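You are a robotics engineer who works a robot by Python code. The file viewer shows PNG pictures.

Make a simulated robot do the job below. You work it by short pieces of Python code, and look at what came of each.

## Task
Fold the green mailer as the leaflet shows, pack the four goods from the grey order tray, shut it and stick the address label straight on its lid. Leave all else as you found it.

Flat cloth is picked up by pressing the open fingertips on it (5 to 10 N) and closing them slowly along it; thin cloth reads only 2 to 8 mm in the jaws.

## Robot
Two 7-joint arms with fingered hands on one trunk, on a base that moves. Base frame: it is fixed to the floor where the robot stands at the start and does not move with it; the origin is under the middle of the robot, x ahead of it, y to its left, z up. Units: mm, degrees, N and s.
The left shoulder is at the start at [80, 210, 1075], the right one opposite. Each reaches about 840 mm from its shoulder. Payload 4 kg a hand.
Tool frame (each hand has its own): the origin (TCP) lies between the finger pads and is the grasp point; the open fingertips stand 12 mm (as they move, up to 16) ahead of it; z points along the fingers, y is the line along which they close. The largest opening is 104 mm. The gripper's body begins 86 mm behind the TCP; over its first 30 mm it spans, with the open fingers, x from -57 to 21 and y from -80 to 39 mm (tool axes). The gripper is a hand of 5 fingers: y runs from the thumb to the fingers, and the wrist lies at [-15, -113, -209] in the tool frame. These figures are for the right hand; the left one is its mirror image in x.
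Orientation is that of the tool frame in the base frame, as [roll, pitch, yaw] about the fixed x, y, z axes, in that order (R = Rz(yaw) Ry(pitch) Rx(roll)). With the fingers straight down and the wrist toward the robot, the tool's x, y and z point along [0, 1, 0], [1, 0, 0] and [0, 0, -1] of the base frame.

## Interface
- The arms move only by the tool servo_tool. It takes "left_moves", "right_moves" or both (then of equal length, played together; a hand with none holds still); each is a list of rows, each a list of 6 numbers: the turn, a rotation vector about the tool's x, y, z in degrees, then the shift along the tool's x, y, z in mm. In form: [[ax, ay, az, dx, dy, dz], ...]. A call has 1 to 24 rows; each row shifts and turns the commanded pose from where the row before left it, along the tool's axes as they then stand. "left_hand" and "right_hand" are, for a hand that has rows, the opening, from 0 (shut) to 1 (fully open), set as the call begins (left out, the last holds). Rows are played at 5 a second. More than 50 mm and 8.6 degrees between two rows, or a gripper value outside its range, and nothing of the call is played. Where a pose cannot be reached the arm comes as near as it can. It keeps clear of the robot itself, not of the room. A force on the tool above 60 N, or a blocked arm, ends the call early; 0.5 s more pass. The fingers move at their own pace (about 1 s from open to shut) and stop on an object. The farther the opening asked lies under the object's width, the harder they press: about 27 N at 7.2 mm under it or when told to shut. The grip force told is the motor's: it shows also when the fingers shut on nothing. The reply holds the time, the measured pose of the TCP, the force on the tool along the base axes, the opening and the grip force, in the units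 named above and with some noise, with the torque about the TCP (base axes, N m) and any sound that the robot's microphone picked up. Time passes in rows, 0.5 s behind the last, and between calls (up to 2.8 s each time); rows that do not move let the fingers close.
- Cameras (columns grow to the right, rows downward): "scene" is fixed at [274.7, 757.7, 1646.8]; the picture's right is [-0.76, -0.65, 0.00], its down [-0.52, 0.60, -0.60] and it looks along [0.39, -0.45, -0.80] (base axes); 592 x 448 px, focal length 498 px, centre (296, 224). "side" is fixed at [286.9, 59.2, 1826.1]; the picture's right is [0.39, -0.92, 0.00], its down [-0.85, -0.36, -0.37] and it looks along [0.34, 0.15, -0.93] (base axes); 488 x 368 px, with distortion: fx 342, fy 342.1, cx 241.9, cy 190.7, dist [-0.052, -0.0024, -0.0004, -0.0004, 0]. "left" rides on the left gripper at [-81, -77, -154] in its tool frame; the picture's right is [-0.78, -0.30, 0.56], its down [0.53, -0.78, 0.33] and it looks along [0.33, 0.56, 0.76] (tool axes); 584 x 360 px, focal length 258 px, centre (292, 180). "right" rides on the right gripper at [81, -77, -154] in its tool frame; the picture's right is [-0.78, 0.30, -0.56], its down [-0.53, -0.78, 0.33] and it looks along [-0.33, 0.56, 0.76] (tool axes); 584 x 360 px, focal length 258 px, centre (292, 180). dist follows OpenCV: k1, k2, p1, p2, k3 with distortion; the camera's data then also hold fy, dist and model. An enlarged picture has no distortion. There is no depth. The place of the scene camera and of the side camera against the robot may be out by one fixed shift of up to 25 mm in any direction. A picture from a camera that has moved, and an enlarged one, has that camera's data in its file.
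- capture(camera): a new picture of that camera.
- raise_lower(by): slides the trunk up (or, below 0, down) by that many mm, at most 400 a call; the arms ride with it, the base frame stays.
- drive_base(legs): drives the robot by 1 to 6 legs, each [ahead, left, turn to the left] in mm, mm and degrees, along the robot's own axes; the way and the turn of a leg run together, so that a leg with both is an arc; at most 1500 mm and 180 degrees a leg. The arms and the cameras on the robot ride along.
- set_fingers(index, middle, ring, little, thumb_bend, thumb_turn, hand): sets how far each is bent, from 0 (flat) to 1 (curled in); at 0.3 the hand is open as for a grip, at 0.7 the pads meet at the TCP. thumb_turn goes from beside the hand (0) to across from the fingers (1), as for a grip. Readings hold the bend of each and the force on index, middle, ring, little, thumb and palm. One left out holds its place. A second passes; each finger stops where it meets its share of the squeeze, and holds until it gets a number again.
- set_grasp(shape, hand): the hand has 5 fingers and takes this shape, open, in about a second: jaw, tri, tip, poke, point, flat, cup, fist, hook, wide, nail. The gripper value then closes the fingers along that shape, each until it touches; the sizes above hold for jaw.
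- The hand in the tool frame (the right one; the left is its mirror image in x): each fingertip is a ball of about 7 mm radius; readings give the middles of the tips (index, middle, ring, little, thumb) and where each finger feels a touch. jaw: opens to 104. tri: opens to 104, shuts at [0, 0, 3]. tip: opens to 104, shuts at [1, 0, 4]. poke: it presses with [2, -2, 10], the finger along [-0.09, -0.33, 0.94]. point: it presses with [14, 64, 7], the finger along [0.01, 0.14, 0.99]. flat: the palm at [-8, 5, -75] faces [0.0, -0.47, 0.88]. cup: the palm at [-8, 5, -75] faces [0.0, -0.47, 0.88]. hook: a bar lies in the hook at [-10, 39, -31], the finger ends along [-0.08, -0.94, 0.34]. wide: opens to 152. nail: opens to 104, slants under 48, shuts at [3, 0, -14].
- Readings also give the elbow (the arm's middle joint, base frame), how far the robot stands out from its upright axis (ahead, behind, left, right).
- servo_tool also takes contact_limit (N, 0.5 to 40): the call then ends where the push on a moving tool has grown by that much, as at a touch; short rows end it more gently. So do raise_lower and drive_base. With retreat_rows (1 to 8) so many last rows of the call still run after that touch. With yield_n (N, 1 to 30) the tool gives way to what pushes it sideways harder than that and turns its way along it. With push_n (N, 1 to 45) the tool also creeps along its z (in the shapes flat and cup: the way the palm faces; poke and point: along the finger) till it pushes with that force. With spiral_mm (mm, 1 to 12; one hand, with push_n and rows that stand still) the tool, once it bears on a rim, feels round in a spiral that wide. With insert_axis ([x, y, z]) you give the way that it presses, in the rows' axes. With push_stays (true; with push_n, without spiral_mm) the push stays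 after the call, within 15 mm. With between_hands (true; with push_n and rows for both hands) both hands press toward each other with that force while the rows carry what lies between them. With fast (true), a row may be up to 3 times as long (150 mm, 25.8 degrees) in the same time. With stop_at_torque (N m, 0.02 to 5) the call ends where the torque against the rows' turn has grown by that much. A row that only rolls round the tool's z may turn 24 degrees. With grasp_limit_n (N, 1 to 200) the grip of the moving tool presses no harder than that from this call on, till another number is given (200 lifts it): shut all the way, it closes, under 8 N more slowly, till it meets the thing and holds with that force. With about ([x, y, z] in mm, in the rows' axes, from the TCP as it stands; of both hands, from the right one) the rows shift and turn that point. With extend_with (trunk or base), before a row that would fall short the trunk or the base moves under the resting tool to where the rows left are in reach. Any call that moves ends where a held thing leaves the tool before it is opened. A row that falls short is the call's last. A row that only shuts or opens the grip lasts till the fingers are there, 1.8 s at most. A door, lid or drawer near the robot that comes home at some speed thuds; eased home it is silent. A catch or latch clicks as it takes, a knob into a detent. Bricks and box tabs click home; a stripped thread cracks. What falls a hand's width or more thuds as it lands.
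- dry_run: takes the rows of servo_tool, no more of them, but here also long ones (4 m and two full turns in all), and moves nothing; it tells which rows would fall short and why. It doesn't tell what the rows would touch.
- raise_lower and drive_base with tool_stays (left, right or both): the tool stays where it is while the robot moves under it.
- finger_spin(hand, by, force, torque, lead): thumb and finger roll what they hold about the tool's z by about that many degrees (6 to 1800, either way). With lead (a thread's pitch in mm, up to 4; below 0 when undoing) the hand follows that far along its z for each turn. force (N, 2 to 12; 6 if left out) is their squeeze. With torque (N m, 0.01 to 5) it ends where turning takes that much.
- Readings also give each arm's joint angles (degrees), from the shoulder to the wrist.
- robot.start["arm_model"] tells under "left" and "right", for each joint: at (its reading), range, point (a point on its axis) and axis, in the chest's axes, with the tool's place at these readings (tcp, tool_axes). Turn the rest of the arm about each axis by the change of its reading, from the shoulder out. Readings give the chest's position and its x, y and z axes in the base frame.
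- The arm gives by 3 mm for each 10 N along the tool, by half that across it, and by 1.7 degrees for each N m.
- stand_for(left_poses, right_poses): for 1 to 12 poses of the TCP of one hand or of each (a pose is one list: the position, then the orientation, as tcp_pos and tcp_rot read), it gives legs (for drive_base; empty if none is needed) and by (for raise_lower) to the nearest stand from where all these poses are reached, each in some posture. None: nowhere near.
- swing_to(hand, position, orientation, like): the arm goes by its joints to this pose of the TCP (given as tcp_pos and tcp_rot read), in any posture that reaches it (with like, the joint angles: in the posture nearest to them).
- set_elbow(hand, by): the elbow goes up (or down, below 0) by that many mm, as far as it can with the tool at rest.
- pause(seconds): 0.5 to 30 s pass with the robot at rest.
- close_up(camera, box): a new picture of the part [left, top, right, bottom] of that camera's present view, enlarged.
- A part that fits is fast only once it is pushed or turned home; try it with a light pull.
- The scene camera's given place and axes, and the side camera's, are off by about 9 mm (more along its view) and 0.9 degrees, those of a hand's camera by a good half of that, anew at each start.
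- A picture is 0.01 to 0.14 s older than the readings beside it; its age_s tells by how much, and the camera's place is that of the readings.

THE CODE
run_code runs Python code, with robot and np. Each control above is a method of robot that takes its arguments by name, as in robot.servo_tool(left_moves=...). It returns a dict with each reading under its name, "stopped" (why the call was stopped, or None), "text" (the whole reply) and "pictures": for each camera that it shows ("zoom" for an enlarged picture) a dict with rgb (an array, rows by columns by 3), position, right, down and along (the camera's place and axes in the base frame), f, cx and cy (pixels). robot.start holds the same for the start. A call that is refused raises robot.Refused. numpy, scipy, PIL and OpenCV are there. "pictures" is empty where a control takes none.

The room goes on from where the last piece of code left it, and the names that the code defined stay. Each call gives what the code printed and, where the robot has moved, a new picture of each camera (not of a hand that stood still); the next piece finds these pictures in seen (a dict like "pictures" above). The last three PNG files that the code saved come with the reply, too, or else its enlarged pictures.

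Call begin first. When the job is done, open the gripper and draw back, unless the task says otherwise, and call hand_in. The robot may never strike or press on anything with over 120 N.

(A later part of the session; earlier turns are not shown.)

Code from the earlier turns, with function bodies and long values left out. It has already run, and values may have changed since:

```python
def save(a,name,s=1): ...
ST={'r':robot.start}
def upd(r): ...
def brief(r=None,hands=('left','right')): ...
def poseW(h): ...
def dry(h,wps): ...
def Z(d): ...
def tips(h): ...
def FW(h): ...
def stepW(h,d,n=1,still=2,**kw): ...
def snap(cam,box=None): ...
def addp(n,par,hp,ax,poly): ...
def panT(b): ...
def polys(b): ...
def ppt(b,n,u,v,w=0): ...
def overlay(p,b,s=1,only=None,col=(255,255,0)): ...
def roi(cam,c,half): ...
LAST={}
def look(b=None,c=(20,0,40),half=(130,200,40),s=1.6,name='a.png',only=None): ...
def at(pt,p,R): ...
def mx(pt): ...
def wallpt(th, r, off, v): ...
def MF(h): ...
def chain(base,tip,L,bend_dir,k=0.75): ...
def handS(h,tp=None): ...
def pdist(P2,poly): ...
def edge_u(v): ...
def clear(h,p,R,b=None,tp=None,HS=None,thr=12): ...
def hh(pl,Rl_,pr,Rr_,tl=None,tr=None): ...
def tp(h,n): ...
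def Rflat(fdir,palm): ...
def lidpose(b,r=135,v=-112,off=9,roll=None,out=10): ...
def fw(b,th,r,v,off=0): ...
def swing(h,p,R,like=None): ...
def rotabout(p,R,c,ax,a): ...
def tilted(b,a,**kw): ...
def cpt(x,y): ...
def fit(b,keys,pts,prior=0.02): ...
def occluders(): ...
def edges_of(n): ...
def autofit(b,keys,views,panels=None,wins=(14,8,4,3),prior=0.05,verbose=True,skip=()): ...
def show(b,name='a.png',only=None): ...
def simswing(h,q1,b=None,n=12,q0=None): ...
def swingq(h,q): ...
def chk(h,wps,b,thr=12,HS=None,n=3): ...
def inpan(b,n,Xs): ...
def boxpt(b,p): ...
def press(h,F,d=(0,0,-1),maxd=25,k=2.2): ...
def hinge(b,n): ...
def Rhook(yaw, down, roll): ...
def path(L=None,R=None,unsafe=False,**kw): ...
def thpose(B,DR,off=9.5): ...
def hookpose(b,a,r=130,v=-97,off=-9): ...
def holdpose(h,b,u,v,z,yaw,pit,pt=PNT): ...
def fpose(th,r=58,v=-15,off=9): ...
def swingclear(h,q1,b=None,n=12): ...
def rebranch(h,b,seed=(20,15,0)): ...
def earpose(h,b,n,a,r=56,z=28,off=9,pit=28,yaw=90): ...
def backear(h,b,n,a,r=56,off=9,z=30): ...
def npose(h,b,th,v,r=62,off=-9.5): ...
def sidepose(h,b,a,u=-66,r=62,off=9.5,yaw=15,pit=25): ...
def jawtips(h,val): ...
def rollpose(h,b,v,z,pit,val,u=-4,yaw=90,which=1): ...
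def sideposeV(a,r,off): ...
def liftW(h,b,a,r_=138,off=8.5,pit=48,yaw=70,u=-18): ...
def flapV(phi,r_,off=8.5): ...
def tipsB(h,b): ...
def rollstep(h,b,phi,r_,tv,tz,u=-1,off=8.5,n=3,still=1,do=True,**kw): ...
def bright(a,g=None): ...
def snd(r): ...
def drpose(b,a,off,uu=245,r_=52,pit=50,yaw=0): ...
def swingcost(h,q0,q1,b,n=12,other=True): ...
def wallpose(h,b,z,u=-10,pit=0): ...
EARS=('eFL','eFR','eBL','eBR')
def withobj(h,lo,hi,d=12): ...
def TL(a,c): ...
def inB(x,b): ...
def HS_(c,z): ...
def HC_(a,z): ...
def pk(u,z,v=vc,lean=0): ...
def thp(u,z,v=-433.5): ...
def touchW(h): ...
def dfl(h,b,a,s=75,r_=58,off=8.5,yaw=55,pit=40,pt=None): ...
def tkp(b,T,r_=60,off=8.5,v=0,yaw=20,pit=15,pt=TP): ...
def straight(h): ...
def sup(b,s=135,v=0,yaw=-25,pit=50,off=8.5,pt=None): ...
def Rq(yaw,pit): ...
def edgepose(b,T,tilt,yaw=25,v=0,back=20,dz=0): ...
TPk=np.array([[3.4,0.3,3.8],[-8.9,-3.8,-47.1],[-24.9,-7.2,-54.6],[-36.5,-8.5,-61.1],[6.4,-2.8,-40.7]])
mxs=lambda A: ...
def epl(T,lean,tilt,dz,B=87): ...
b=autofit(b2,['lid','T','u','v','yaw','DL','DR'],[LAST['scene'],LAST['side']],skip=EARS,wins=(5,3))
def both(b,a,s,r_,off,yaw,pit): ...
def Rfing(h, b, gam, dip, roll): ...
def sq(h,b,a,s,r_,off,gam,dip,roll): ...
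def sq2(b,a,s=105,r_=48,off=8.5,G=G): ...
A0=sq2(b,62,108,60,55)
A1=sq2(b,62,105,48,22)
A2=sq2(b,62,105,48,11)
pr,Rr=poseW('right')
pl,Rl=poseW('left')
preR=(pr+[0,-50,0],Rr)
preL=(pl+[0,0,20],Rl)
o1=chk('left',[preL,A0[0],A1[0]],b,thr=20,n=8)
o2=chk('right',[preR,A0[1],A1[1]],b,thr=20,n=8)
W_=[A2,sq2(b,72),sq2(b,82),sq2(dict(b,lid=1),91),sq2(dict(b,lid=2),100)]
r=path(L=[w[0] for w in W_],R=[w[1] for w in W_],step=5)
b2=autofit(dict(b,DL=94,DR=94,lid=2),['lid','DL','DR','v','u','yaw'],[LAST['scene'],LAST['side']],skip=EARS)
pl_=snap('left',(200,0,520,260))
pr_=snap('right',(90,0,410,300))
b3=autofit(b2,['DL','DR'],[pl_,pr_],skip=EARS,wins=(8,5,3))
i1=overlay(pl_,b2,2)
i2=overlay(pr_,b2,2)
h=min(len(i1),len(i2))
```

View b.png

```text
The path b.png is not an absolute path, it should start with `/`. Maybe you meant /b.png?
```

```python
p,R=poseW('right'); r=stepW('right',(0,6,0),n=3,still=2); brief(r)
pl_=snap('left',(200,0,520,260)); pr_=snap('right',(90,0,410,300))
look(b,c=(70,20,130),half=(110,200,120))
b2=autofit(dict(b2,DR=96),['lid','DL','DR','v','u','yaw'],[LAST['scene'],LAST['side']],skip=EARS); show(b2)
i1=overlay(pl_,b2,2); i2=overlay(pr_,b2,2); h=min(len(i1),len(i2)); save(bright(np.hstack([i1[:h],i2[:h]]),1.5),'b.png')
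```

```text
L W [ -6.7 137.6 152. ] rot [175.9  36.8  90.9] F [ 0.1  1.7 -0.2] w 52.4 ff [0.4, 0.1, 0.1, 0.0, 0.0, 0.1] j [4, 2, 9, 113, 43, -82, -3]
R W [ -2.4 -87.  151.6] rot [175.8 -36.7 112.1] F [-0.7  0.   0.7] w 57.5 ff [0.7, 0.0, 0.0, 0.0, 0.0, 0.1] j [20, 2, -7, 112, 43, -82, -2]
{'lid': -3.5, 'DL': 89.3, 'DR': 93.1, 'v': 22.2, 'u': 46.7, 'yaw': 0.6} n 518 med 0.62
at 1260 s; pictures: scene, right, left, side, a.png
```

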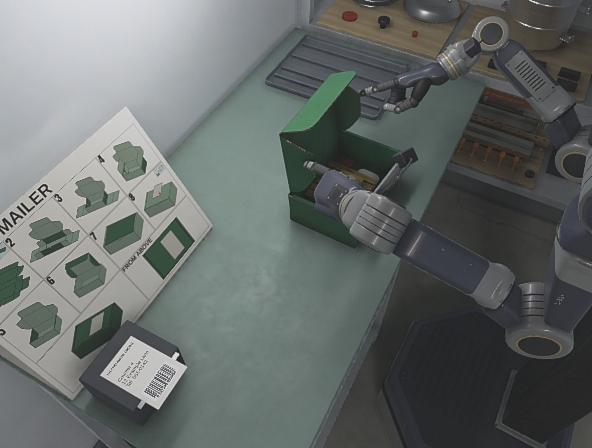

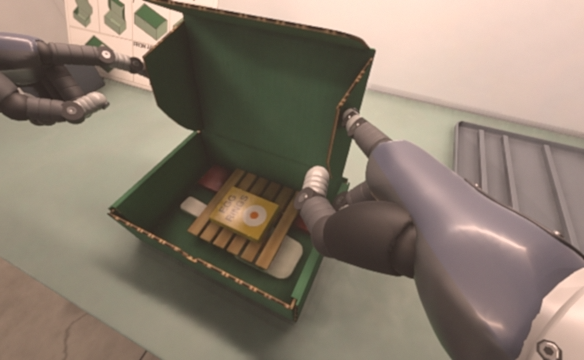

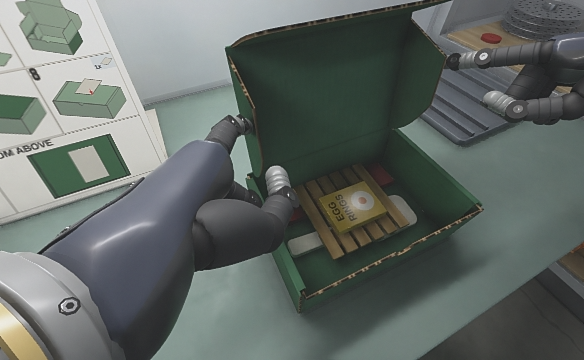

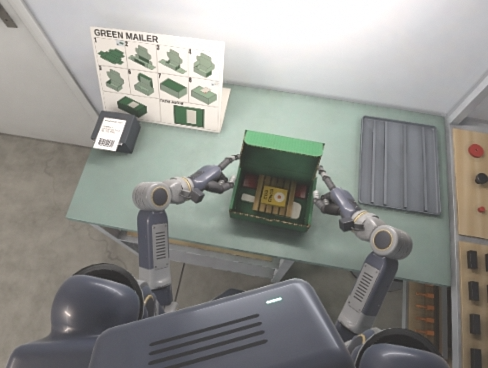

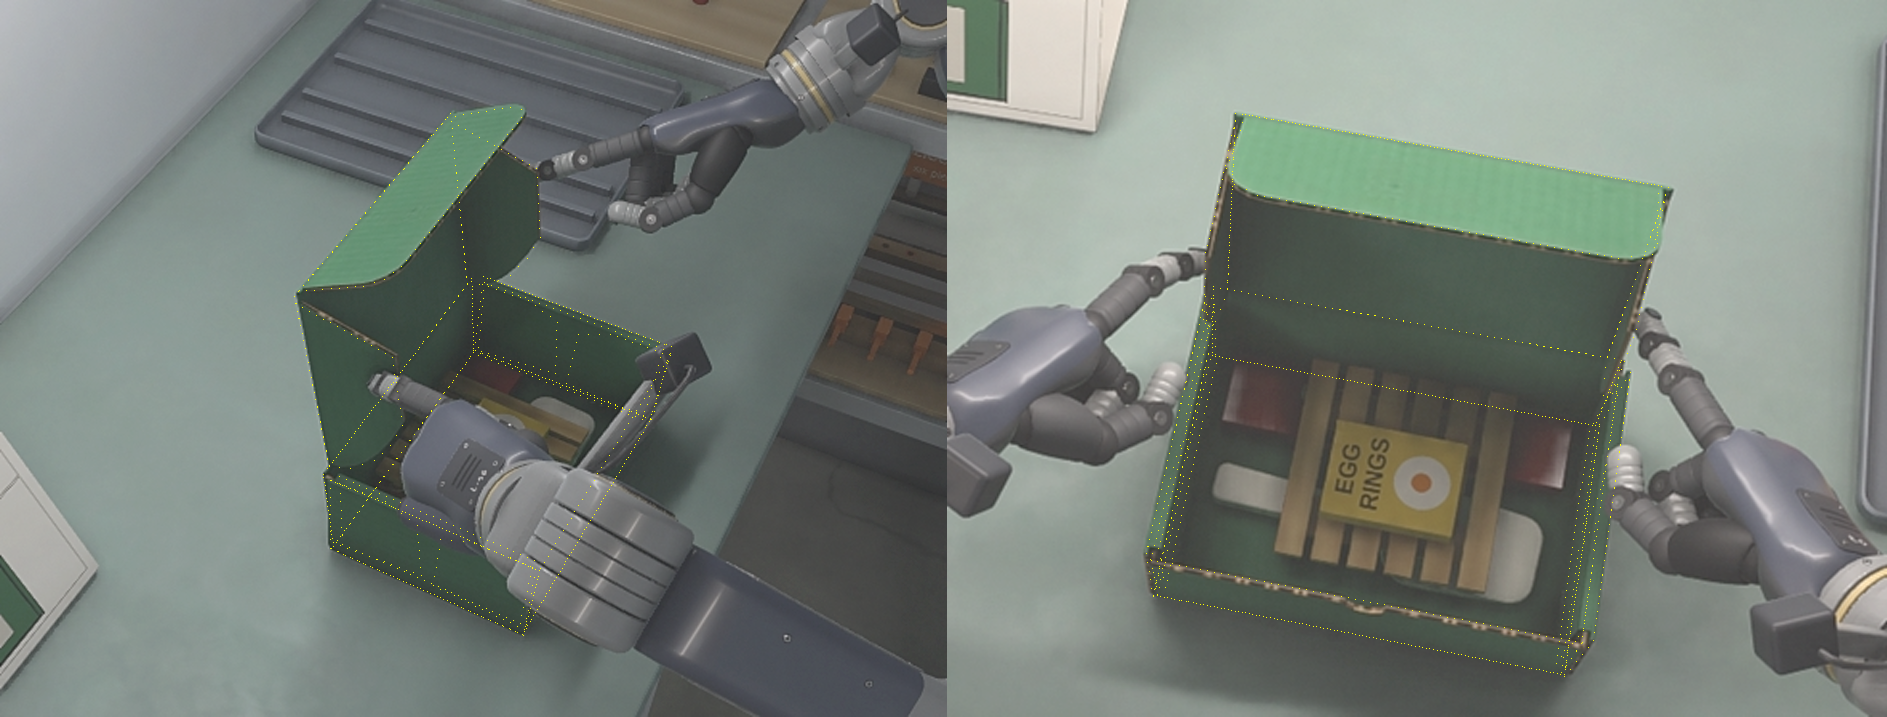

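```python
r=ST['r']; print(r['left_fingertips'][0],r['right_fingertips'][0],r['left_bend'],r['right_bend'],r.get('left_touch'),r.get('right_touch'))
print(inpan(b2,'DL',tips('left')[0]),inpan(b2,'DR',tips('right')[0]))
for i in range(3):
    r=upd(robot.pause(seconds=0.5)); print(r['t'],r['left_fingertips'][0],r['right_fingertips'][0],r['left_finger forces'][0],r['right_finger forces'][0],MF('left'),MF('right'))
```

```text
[-3.2, 97.4, -27.4] [7.2, 101.7, -32.5] [0.0, 1.0, 1.0, 1.0, 1.0, 0.88] [0.0, 1.0, 1.0, 1.0, 0.99, 0.87] [[-8.3, 98.1, -23.7], None, None, None, None] [[12.3, 104.4, -28.9], None, None, None, None]
[248.4 163.3  -8.6] [ 255.7 -158.5   -3.8]
1262.4 [-6.0, 103.9, -35.1] [2.3, 94.6, -22.6] 0.7 0.6 [-0.3  0.7 -0.4] [-0.4 -0.8  0.5]
1262.9 [-18.7, 89.4, -17.7] [19.8, 99.1, -28.8] 1.3 1.5 [0.1 1.7 0.1] [-0.2 -1.1 -0.1]
1263.4 [-4.1, 102.2, -31.8] [5.9, 95.4, -24.3] 0.3 0.7 [-0.5  0.7  0.6] [-0.1 -1.2  0.1]
at 1263 s; pictures: scene, right, side
```

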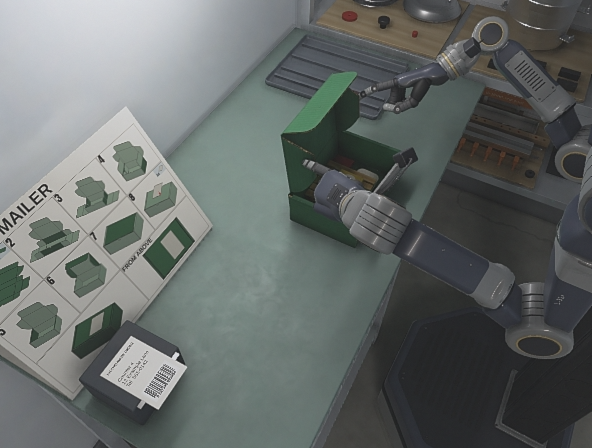

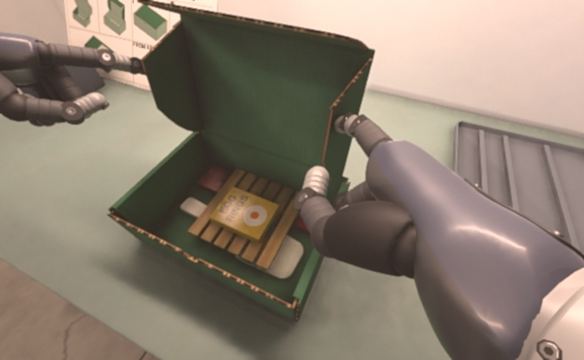

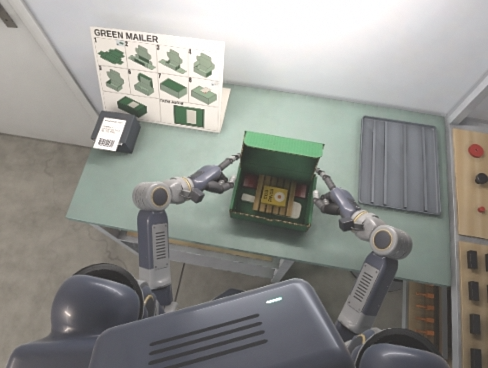

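```python
W_=[sq2(b,85),sq2(b,70),sq2(b,62,105,50,25)]
r=path(L=[w[0] for w in W_],R=[w[1] for w in W_],step=8); brief(r)
for i in range(4):
    r=upd(robot.pause(seconds=0.5)); print(r['t'],r['left_fingertips'][0],r['right_fingertips'][0],r['left_finger forces'][0],r['right_finger forces'][0])
look(b,c=(70,20,130),half=(110,200,120))
b2=autofit(dict(b,DR=68,DL=68),['lid','DL','DR','v','u','yaw','T'],[LAST['scene'],LAST['side']],skip=EARS); show(b2)
```

```text
L W [ 13.1 182.3 151.9] rot [176.3  37.1  91. ] F [-0.1 -0.2 -0.2] w 50.0 ff [0.0, 0.1, 0.0, 0.0, 0.0, 0.0] j [9, 8, 13, 107, 46, -89, -8]
R W [  18.3 -138.2  151.7] rot [175.9 -37.2 112.6] F [0.8 0.8 0.1] w 50.7 ff [0.0, 0.0, 0.0, 0.0, 0.0, 0.0] j [24, 10, -3, 105, 48, -88, -8]
1268.0 [-12.6, 95.4, -24.1] [12.3, 95.9, -24.9] 0.0 0.0
1268.5 [-12.6, 95.4, -24.1] [12.3, 95.9, -24.9] 0.1 0.1
1269.0 [-12.6, 95.4, -24.1] [12.3, 95.9, -24.9] 0.0 0.0
1269.5 [-12.6, 95.4, -24.1] [12.3, 95.9, -24.9] 0.0 0.0
{'lid': -0.4, 'DL': 75.7, 'DR': 76.7, 'v': 21.8, 'u': 47.4, 'yaw': 1.0, 'T': 71.3} n 520 med 0.58
at 1270 s; pictures: scene, right, left, side, a.png
```

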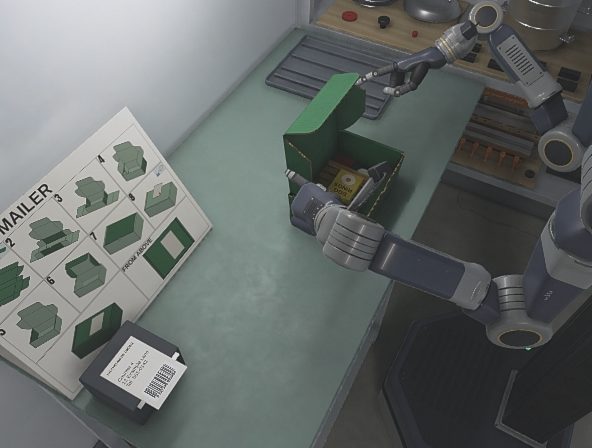

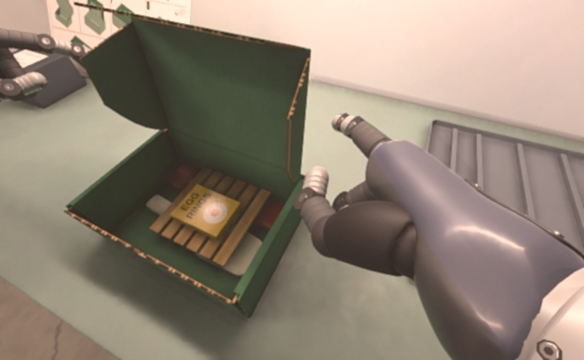

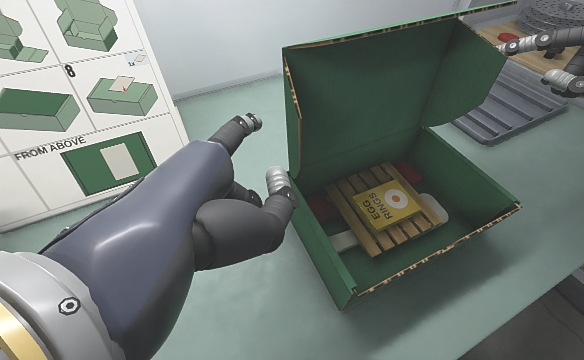

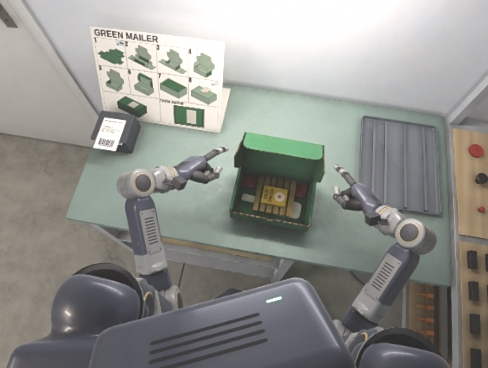

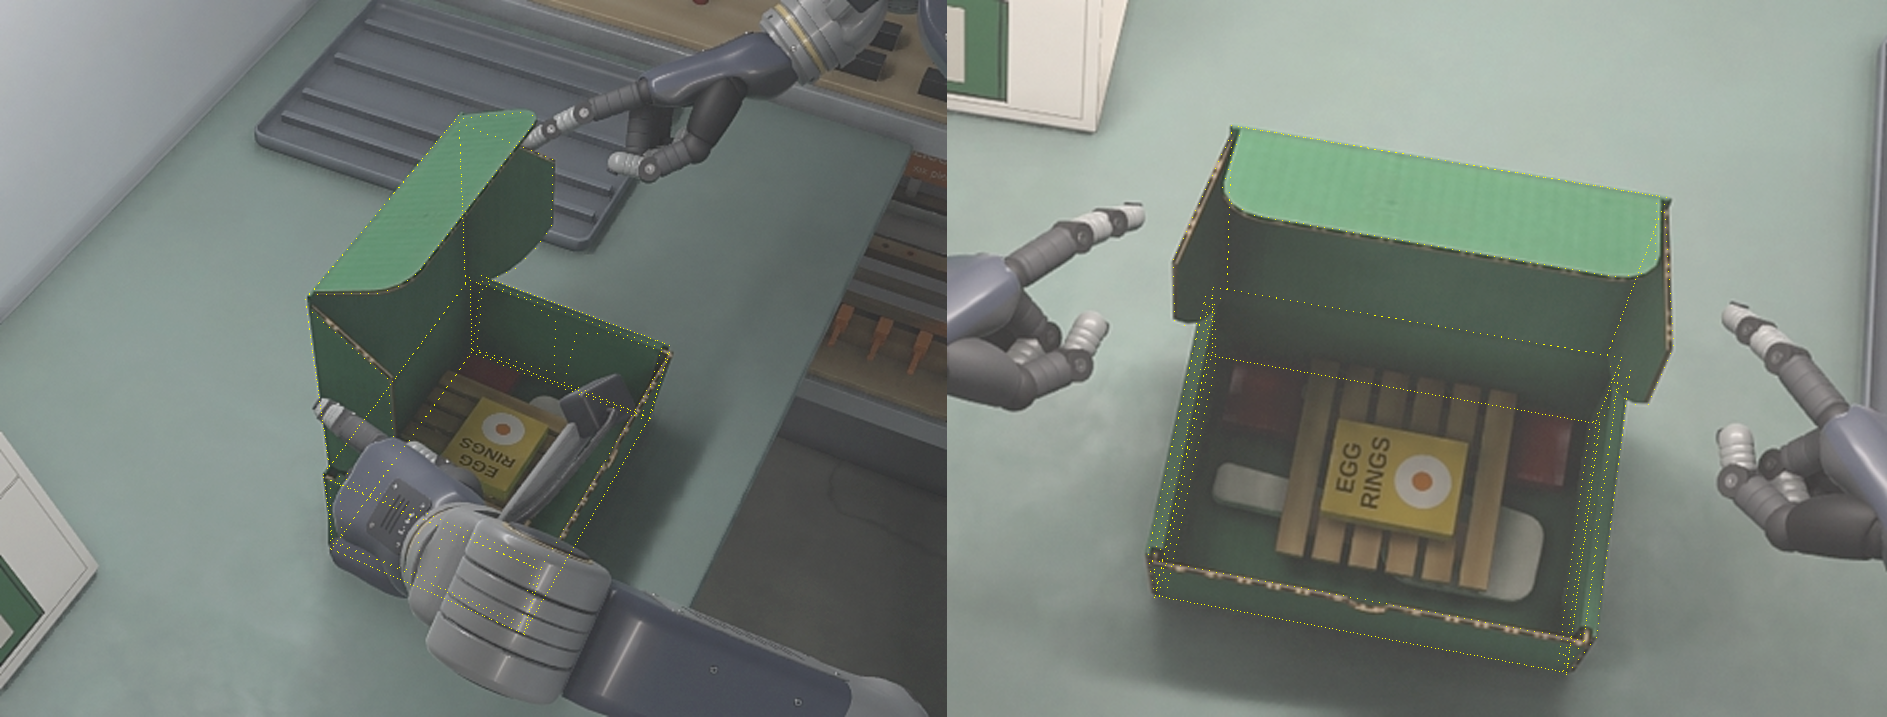

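```python
b=dict(b2)
def Rfing(h,b,gam,dip,roll,fd=(-0.09,-0.33,0.94)):
    sg=1 if h=='left' else -1; n=np.array([0,-sg,0.]); d=np.array([np.cos(np.radians(dip)),0,-np.sin(np.radians(dip))])
    f=np.cos(np.radians(gam))*d+np.sin(np.radians(gam))*n; lat=np.cos(np.radians(gam))*n-np.sin(np.radians(gam))*d
    pal=np.array([-np.sin(np.radians(dip)),0,-np.cos(np.radians(dip))]); pal=np.cos(np.radians(roll))*pal+np.sin(np.radians(roll))*lat
    fd=np.array(fd,float)*[-sg,1,1];fd/=np.linalg.norm(fd); fn=np.array([0,-fd[2],fd[1]]); fn/=np.linalg.norm(fn)
    A=np.c_[fd,fn,np.cross(fd,fn)]; B_=np.c_[f,pal,np.cross(f,pal)]
    return Z(b['yaw'])@B_@A.T
PT={'left':np.array([2.8,0,3.0]),'right':np.array([3.2,0,3.3])}
HSr=handS('right',TPk); keep=~np.isin(HSr[1],['idx3','idx2']); HSk=(HSr[0][keep],HSr[1][keep])
for gam,roll in [(22,0),(26,10),(30,20),(36,30)]:
  for dip in (55,70,85):
    out=[]
    for lid in (0,20,40,57):
        bb=dict(b,lid=lid,DL=96,DR=96); w=sq('right',bb,96,105,48,8.5,gam,dip,roll); wl=sq('left',bb,96,105,48,8.5,gam,dip,roll)
        c=clear('right',*w,bb,HS=HSk,thr=40); m=min(c.items(),key=lambda kv:kv[1][0]); out.append((m[0],*m[1]))
    print(gam,roll,dip,out,hh(*wl,*w,mxs(TPk),TPk)[0])
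```

```text
22 0 55 [('DR', 15.5, 'th2'), ('DR', 15.6, 'th2'), ('DR', 12.9, 'th2'), ('DR', 12.7, 'th2')] 148.4
22 0 70 [('DR', 15.9, 'th2'), ('DR', 13.5, 'th2'), ('DR', 12.5, 'th2'), ('DR', 12.1, 'idx1')] 148.4
22 0 85 [('DR', 14.4, 'th2'), ('DR', 12.4, 'th2'), ('DR', 12.5, 'idx1'), ('DR', 10.7, 'idx1')] 148.4
26 10 55 [('DR', 14.0, 'th2'), ('DR', 13.4, 'th2'), ('DR', 10.4, 'th2'), ('DR', 10.8, 'th2')] 130.6
26 10 70 [('DR', 13.9, 'th2'), ('DR', 11.0, 'th2'), ('DR', 10.6, 'th2'), ('DR', 12.1, 'th2')] 130.6
26 10 85 [('DR', 11.8, 'th2'), ('DR', 10.2, 'th2'), ('DR', 12.0, 'th2'), ('T', 6.1, 'th2')] 130.6
30 20 55 [('DR', 12.7, 'th2'), ('DR', 11.2, 'th2'), ('DR', 8.4, 'th2'), ('DR', 9.7, 'th2')] 120.3
30 20 70 [('DR', 12.0, 'th2'), ('DR', 8.7, 'th2'), ('DR', 9.4, 'th2'), ('T', 8.2, 'th2')] 120.3
30 20 85 [('DR', 9.3, 'th2'), ('DR', 8.8, 'th2'), ('T', 9.6, 'th2'), ('T', 0.1, 'th2')] 120.3
36 30 55 [('DR', 12.0, 'th2'), ('DR', 9.4, 'th2'), ('DR', 7.6, 'th2'), ('DR', 9.6, 'th2')] 130.8
36 30 70 [('DR', 10.4, 'th2'), ('DR', 7.5, 'th2'), ('DR', 9.4, 'th2'), ('T', 2.9, 'th2')] 130.8
36 30 85 [('DR', 7.8, 'th2'), ('DR', 8.8, 'th2'), ('T', 3.9, 'th2'), ('T', -3.4, 'th2')] 130.8
at 1270 s; pictures: none, as the robot has not moved
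```

```python
for h in('left','right'): r=upd(robot.set_grasp(shape='poke',hand=h))
r=upd(robot.pause(seconds=1)); print(r['left_fingertips'],r['right_fingertips'])
PT={'left':np.array(r['left_fingertips'][0],float)*[-1,1,1],'right':np.array(r['right_fingertips'][0],float)}
G=(28,62,15)
def sq2(b,a,s=105,r_=48,off=8.5,G=G): return [sq(h,b,a,s,r_,off,*G) for h in('left','right')]
A0=sq2(b,76,108,55,45); A1=sq2(b,76,103,46,14)
W_=[A0,A1,sq2(b,98),sq2(dict(b,lid=30),98),sq2(dict(b,lid=57),98)]
print(dry('left',[w[0] for w in W_])[:200]); print(dry('right',[w[1] for w in W_])[:200])
o1=chk('left',[A0[0],A1[0]],b,thr=20,n=8); o2=chk('right',[A0[1],A1[1]],b,thr=20,n=8)
if o1 and o2:
    r=path(L=[A0[0],A1[0]],R=[A0[1],A1[1]],step=12); brief(r)
look(b,c=(70,20,130),half=(110,200,120))
```

```text
[[-2.3, 1.0, 3.3], [9.2, -4.1, -47.5], [25.2, -7.0, -54.5], [37.7, -9.2, -62.4], [-6.4, -3.1, -40.6]] [[1.5, 0.6, 2.5], [-8.5, -3.6, -46.7], [-24.7, -6.8, -54.4], [-37.4, -9.3, -61.3], [5.9, -3.2, -41.4]]
every row is in reach
left fingertips at the last pose, as now bent (base frame): [[601.0, 225.0, 886.0], [558.0, 245.0, 905.0], [547.0, 259.0, 899.0], [539.0, 270.0, 894.0], [565.0, 232.0, 911.0]]
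every row is in reach
right fingertips at the last pose, as now bent (base frame): [[648.0, 12.0, 888.0], [617.0, -23.0, 908.0], [613.0, -40.0, 901.0], [610.0, -52.0, 896.0], [619.0, -8.0, 913.0]]
left every row is in reach | {'DL': (5.1, 'idx3', [97.0, 157.0, 184.0])}
right every row is in reach | {'DR': (5.9, 'idx3', [102.0, -111.0, 184.0])}
L W [ 96.3 158.1 184. ] rot [135.3  36.2  99.8] F [ 1.   0.6 -0.6] w 0.0 ff [0.1, 0.0, 0.0, 0.0, 0.0, 0.1] j [9, -10, -12, 108, 12, -15, 22]
R W [ 103.2 -111.   184.4] rot [135.8 -35.9 102.8] F [ 0.3  0.1 -0.8] w 0.0 ff [0.0, 0.0, 0.0, 0.0, 0.0, 0.0] j [19, -8, -20, 107, 20, -18, 14]
at 1276 s; pictures: scene, right, left, side, a.png
```

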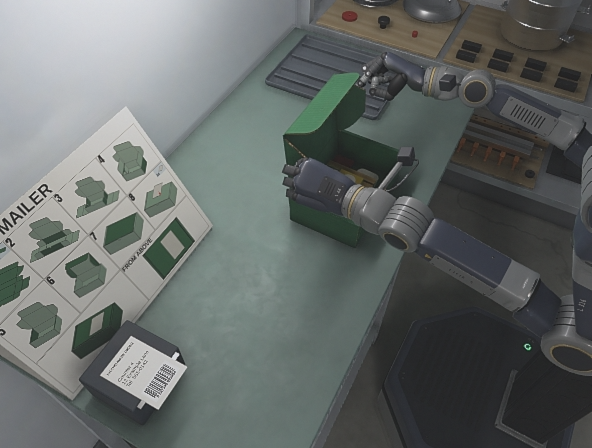

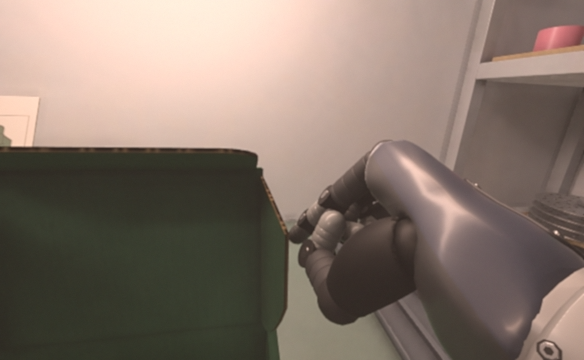

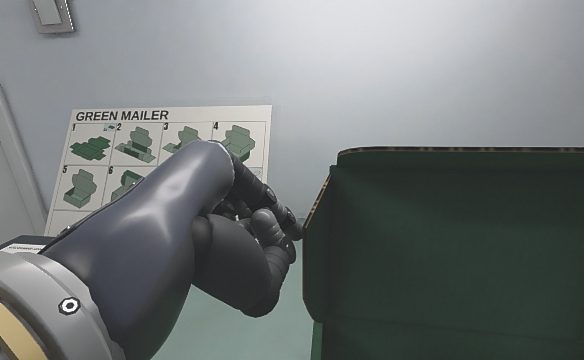

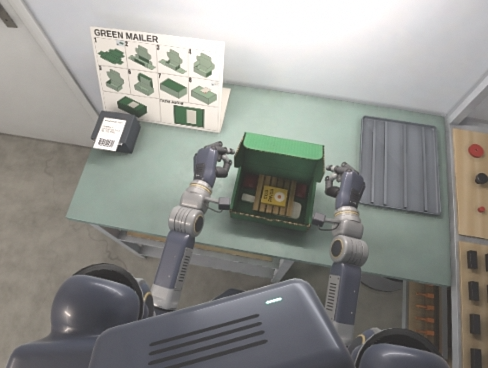

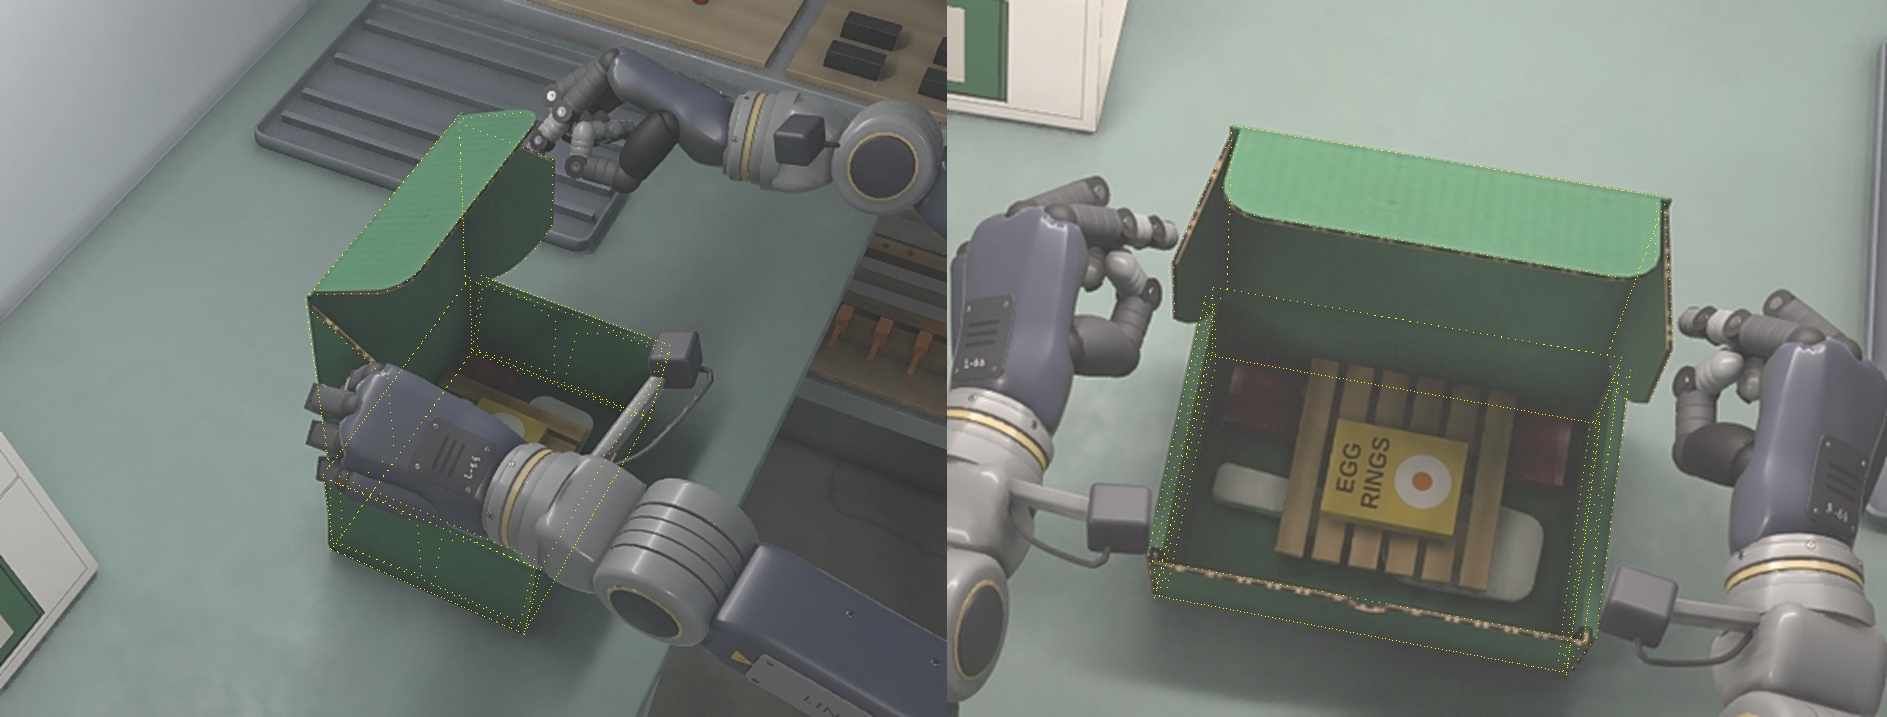

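```python
def sq3(b,aL,aR,s=103,r_=46): return [sq('left',b,aL,s,r_,8.5,*G),sq('right',b,aR,s,r_,8.5,*G)]
W_=[sq3(b,80,81),sq3(b,90,92),sq3(dict(b,lid=1),99,102)]
r=path(L=[w[0] for w in W_],R=[w[1] for w in W_],step=4); brief(r)
for i in range(3):
    r=upd(robot.pause(seconds=0.5)); print(r['t'],r['left_fingertips'][0],r['right_fingertips'][0],r['left_finger forces'][0],r['right_finger forces'][0],MF('left'),MF('right'))
look(b,c=(70,20,130),half=(110,200,120))
b2=autofit(dict(b,DL=94,DR=94,lid=1),['lid','DL','DR','v','u','yaw'],[LAST['scene'],LAST['side']],skip=EARS); show(b2)
print(inpan(b2,'DL',tips('left')[0]),inpan(b2,'DR',tips('right')[0]))
```

```text
L W [ 88.8 134.1 184.5] rot [135.5  36.2 100.4] F [-0.9  1.1 -0.9] w 0.0 ff [0.9, 0.0, 0.1, 0.0, 0.1, 0.0] j [19, -12, -26, 108, -6, -14, 38]
R W [ 93.3 -85.4 184.5] rot [135.3 -36.  103.2] F [-0.5 -1.4  0.5] w 0.0 ff [0.8, 0.0, 0.0, 0.1, 0.0, 0.0] j [24, -11, -30, 108, 7, -15, 24]
1279.1 [-2.1, 2.7, 4.0] [1.5, 0.6, 2.5] 1.0 0.9 [-0.2  0.6  0. ] [ 0.5 -1.1  0.2]
1279.6 [-3.2, -1.7, 2.1] [1.5, 0.6, 2.5] 1.3 1.2 [0.6 1.6 0.1] [ 0.  -1.5  0.1]
1280.1 [-2.0, 0.3, 3.0] [1.5, 0.6, 2.5] 1.0 1.0 [0.4 1.5 0.5] [ 0.1 -1.1 -0. ]
{'lid': 1.3, 'DL': 98.6, 'DR': 97.1, 'v': 22.1, 'u': 47.6, 'yaw': 1.1} n 500 med 0.52
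[255.5 153.4  -8.3] [ 255.6 -153.8   -5.2]
at 1280 s; pictures: scene, right, left, side, a.png
```

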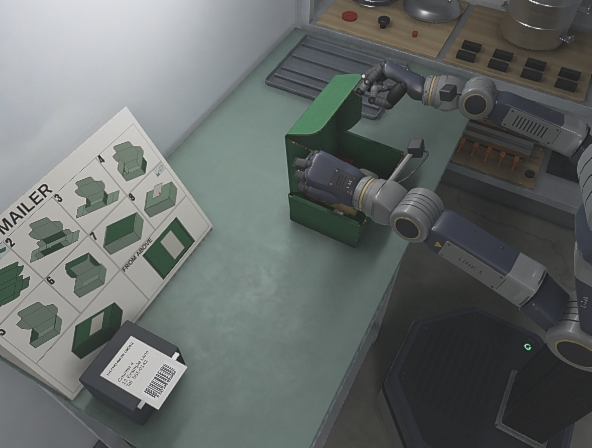

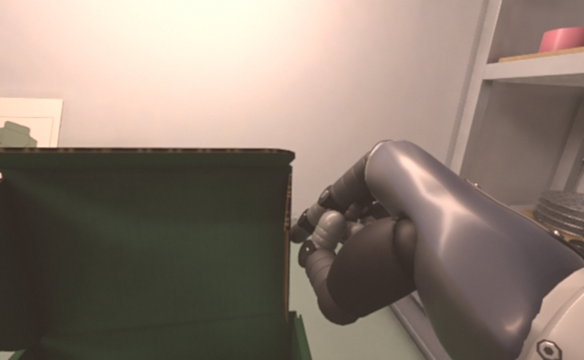

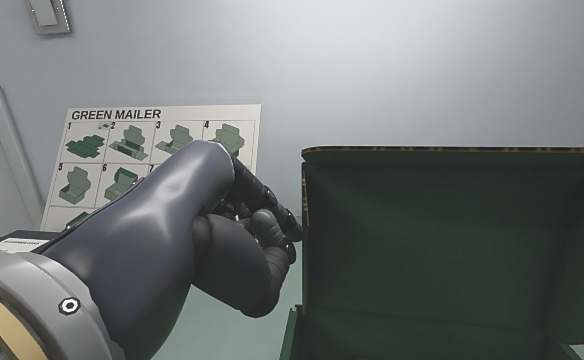

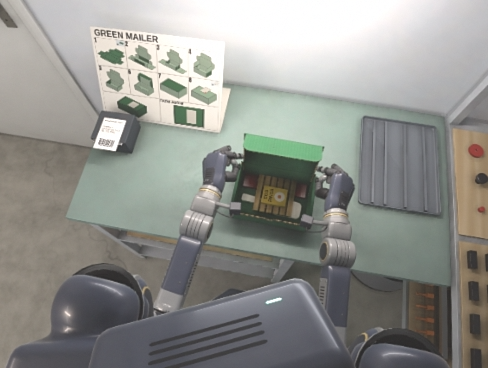

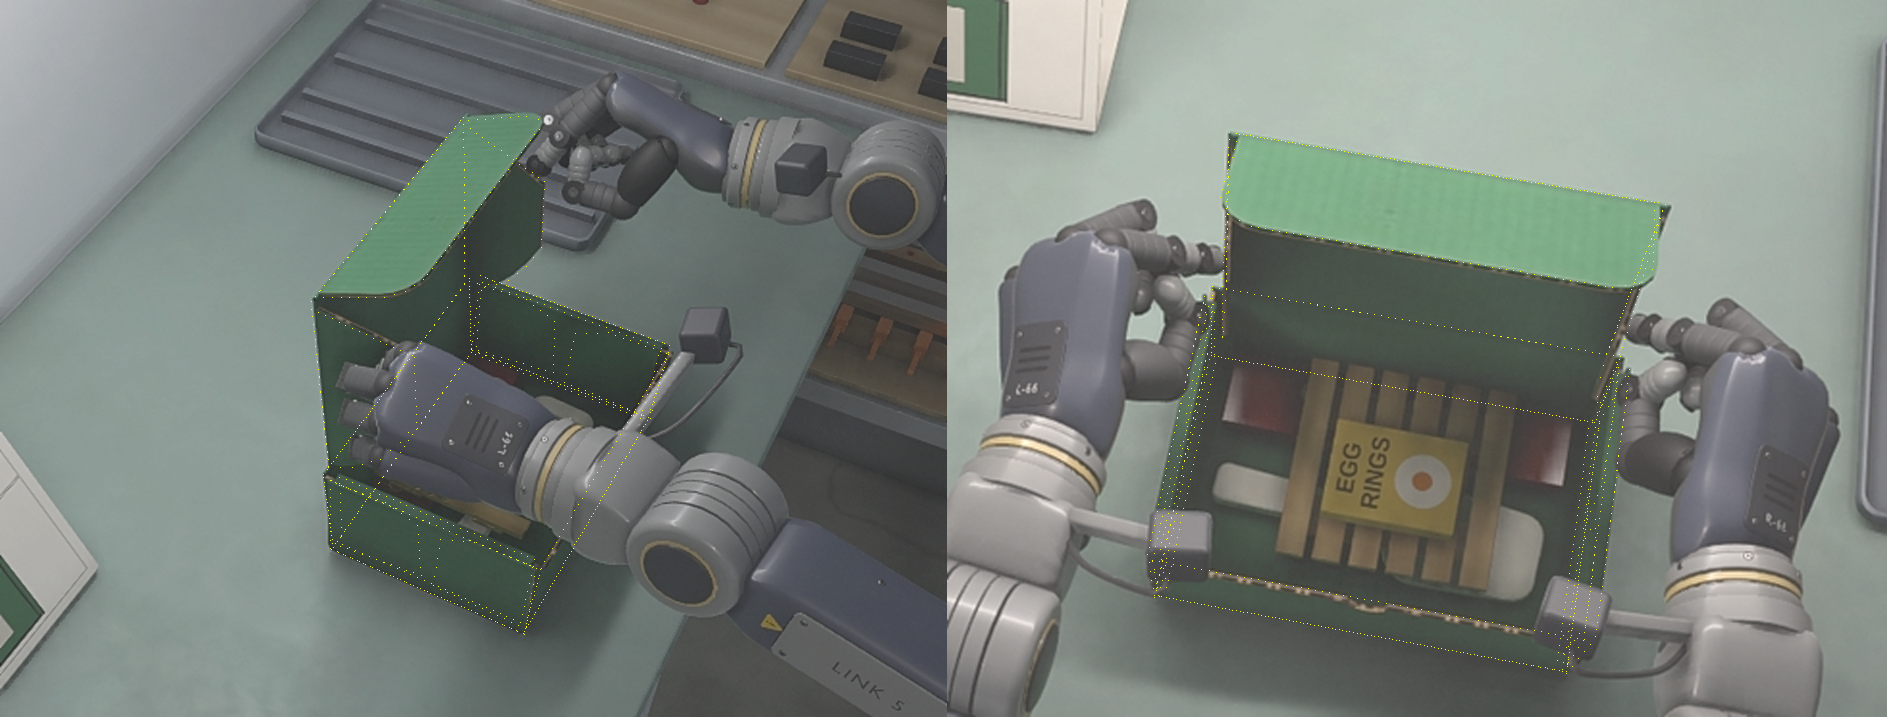

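```python
b=dict(b2,lid=0.5,DL=77,DR=77)
def sq4(b,aL,aR,s=115,r_=31,off=8.5,dR=3.2): return [sq('left',b,aL,s,r_,off,*G),sq('right',b,aR,s,r_,off-dR,*G)]
for lid in(0,30,60):
    bb=dict(b,lid=lid,DL=97,DR=97); w=sq4(bb,97,97,dR=0); print(clear('right',*w[1],bb,HS=HSk,thr=15))
W_=[sq4(b,85,85,103,46),sq4(b,76,76,103,46,14),sq4(b,76,76,115,31,14),sq4(b,86,86),sq4(dict(b,lid=1),98,98)]
r=path(L=[w[0] for w in W_],R=[w[1] for w in W_],step=5); brief(r)
for i in range(2):
    r=upd(robot.pause(seconds=0.5)); print(r['t'],r['left_fingertips'][0],r['right_fingertips'][0],r['left_finger forces'][0],r['right_finger forces'][0],MF('left'),MF('right'))
look(b,c=(70,20,130),half=(110,200,120))
b2=autofit(dict(b,DL=96,DR=96,lid=1),['lid','DL','DR','v','u','yaw'],[LAST['scene'],LAST['side']],skip=EARS); show(b2)
print(inpan(b2,'DL',tips('left')[0]),inpan(b2,'DR',tips('right')[0]))
```

```text
{'DR': (2.2, 'th2')}
{'DR': (8.0, 'th2')}
{'T': (2.7, 'th2'), 'DR': (13.8, 'th2')}
L W [105.6 137.6 193.6] rot [134.9  36.  100.5] F [0.6 2.4 0.3] w 0.0 ff [1.7, 0.0, 0.0, 0.0, 0.0, 0.0] j [17, -7, -24, 107, -11, -17, 44]
R W [110.1 -87.4 193.1] rot [134.9 -36.4 104. ] F [-0.4 -2.7  0.3] w 0.0 ff [2.0, 0.1, 0.1, 0.0, 0.0, 0.0] j [20, -6, -26, 106, 5, -17, 29]
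1284.1 [-2.0, 0.3, 3.0] [1.9, 2.3, 3.9] 1.5 1.9 [-0.3  1.8  0.8] [-0.6 -1.8  0.3]
1284.6 [-2.0, 0.3, 3.0] [1.7, 0.8, 2.8] 1.5 1.8 [0.1 1.6 0.9] [-0.  -1.7  0.1]
{'lid': -0.6, 'DL': 90.7, 'DR': 98.1, 'v': 22.5, 'u': 47.6, 'yaw': 1.0} n 518 med 0.42
[264.7 141.9  -4.8] [ 264.6 -140.8   -6.4]
at 1285 s; pictures: scene, right, left, side, a.png
```

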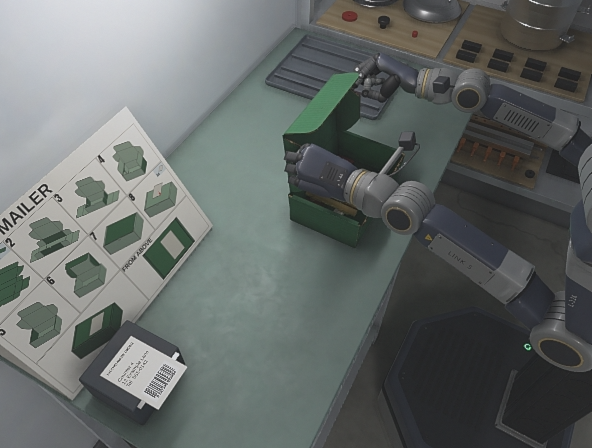

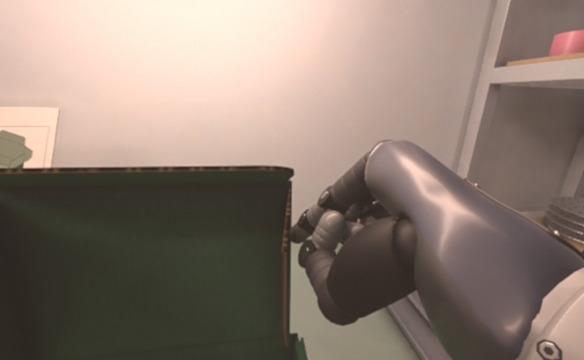

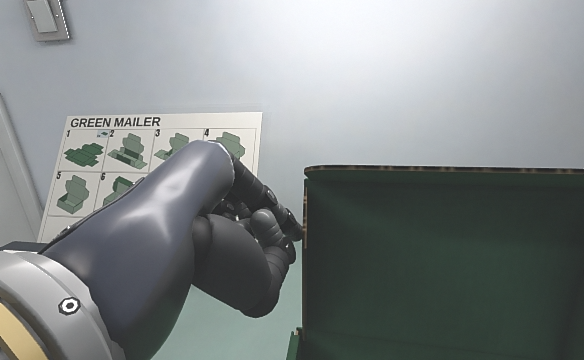

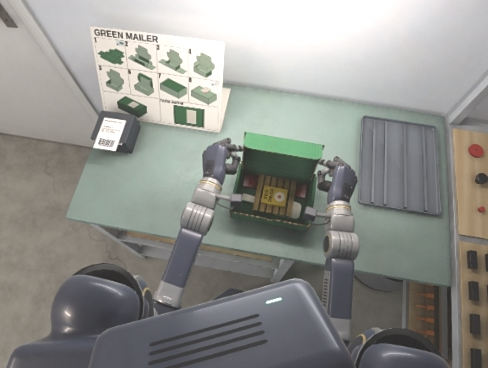

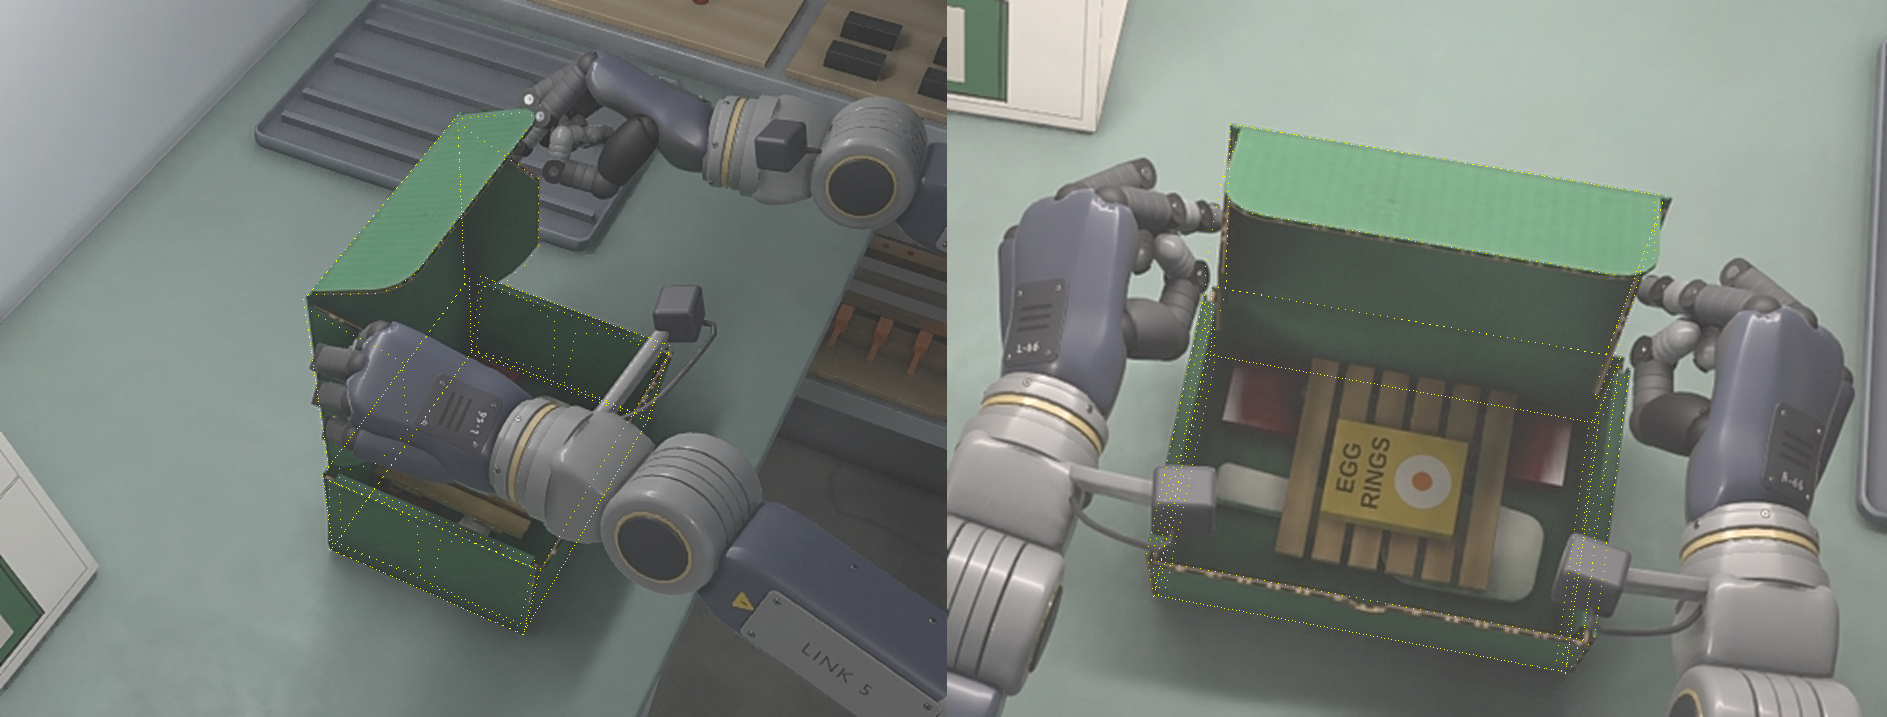

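```python
def sq5(b,a,dip,s=114,r_=32,off=8.0,dR=2.7): return [sq('left',b,a,s,r_,off,28,dip,15),sq('right',b,a,s,r_,off-dR,28,dip,15)]
for B_,lid,dip in [(86,6,62),(87.5,14,60),(88,22,58),(88,30,56)]:
    w=sq5(dict(b,B=B_,lid=lid),98,dip)
    r=path(L=[w[0]],R=[w[1]],step=4,ast=2); print(lid,FW('left'),FW('right'),r['left_finger forces'],r['right_finger forces'])
look(b,c=(50,20,110),half=(120,200,110))
b2=autofit(dict(b,DL=96,DR=96,lid=28,B=88),['lid','DL','DR','v','u','yaw'],[LAST['scene'],LAST['side']],skip=EARS); show(b2)
print(inpan(b2,'DL',tips('left')[0]),inpan(b2,'DR',tips('right')[0]))
```

```text
6 [0.  0.7 0.8] [ 0.3 -1.1 -0.1] [1.3, 0.1, 0.0, 0.0, 0.0, 0.0] [1.0, 0.0, 0.0, 0.1, 0.0, 0.1]
14 [0.6 1.2 0. ] [ 0.7 -0.4 -0.2] [0.8, 0.1, 0.1, 0.0, 0.1, 0.1] [0.8, 0.0, 0.1, 0.1, 0.0, 0.0]
22 [ 0.6  0.3 -0.9] [-0.2  0.1 -0.3] [0.1, 0.1, 0.1, 0.1, 0.0, 0.1] [0.0, 0.0, 0.0, 0.0, 0.1, 0.0]
30 [ 0.1 -0.3 -0.9] [ 0.4  0.  -0.3] [0.0, 0.1, 0.0, 0.1, 0.0, 0.1] [0.1, 0.0, 0.0, 0.0, 0.0, 0.0]
{'lid': 32.2, 'DL': 89.6, 'DR': -34.3, 'v': 22.8, 'u': 47.4, 'yaw': 0.9} n 330 med 0.63
[268.8 137.9  -0. ] [267.1 -91.1  22. ]
at 1291 s; pictures: scene, right, left, side, a.png
```

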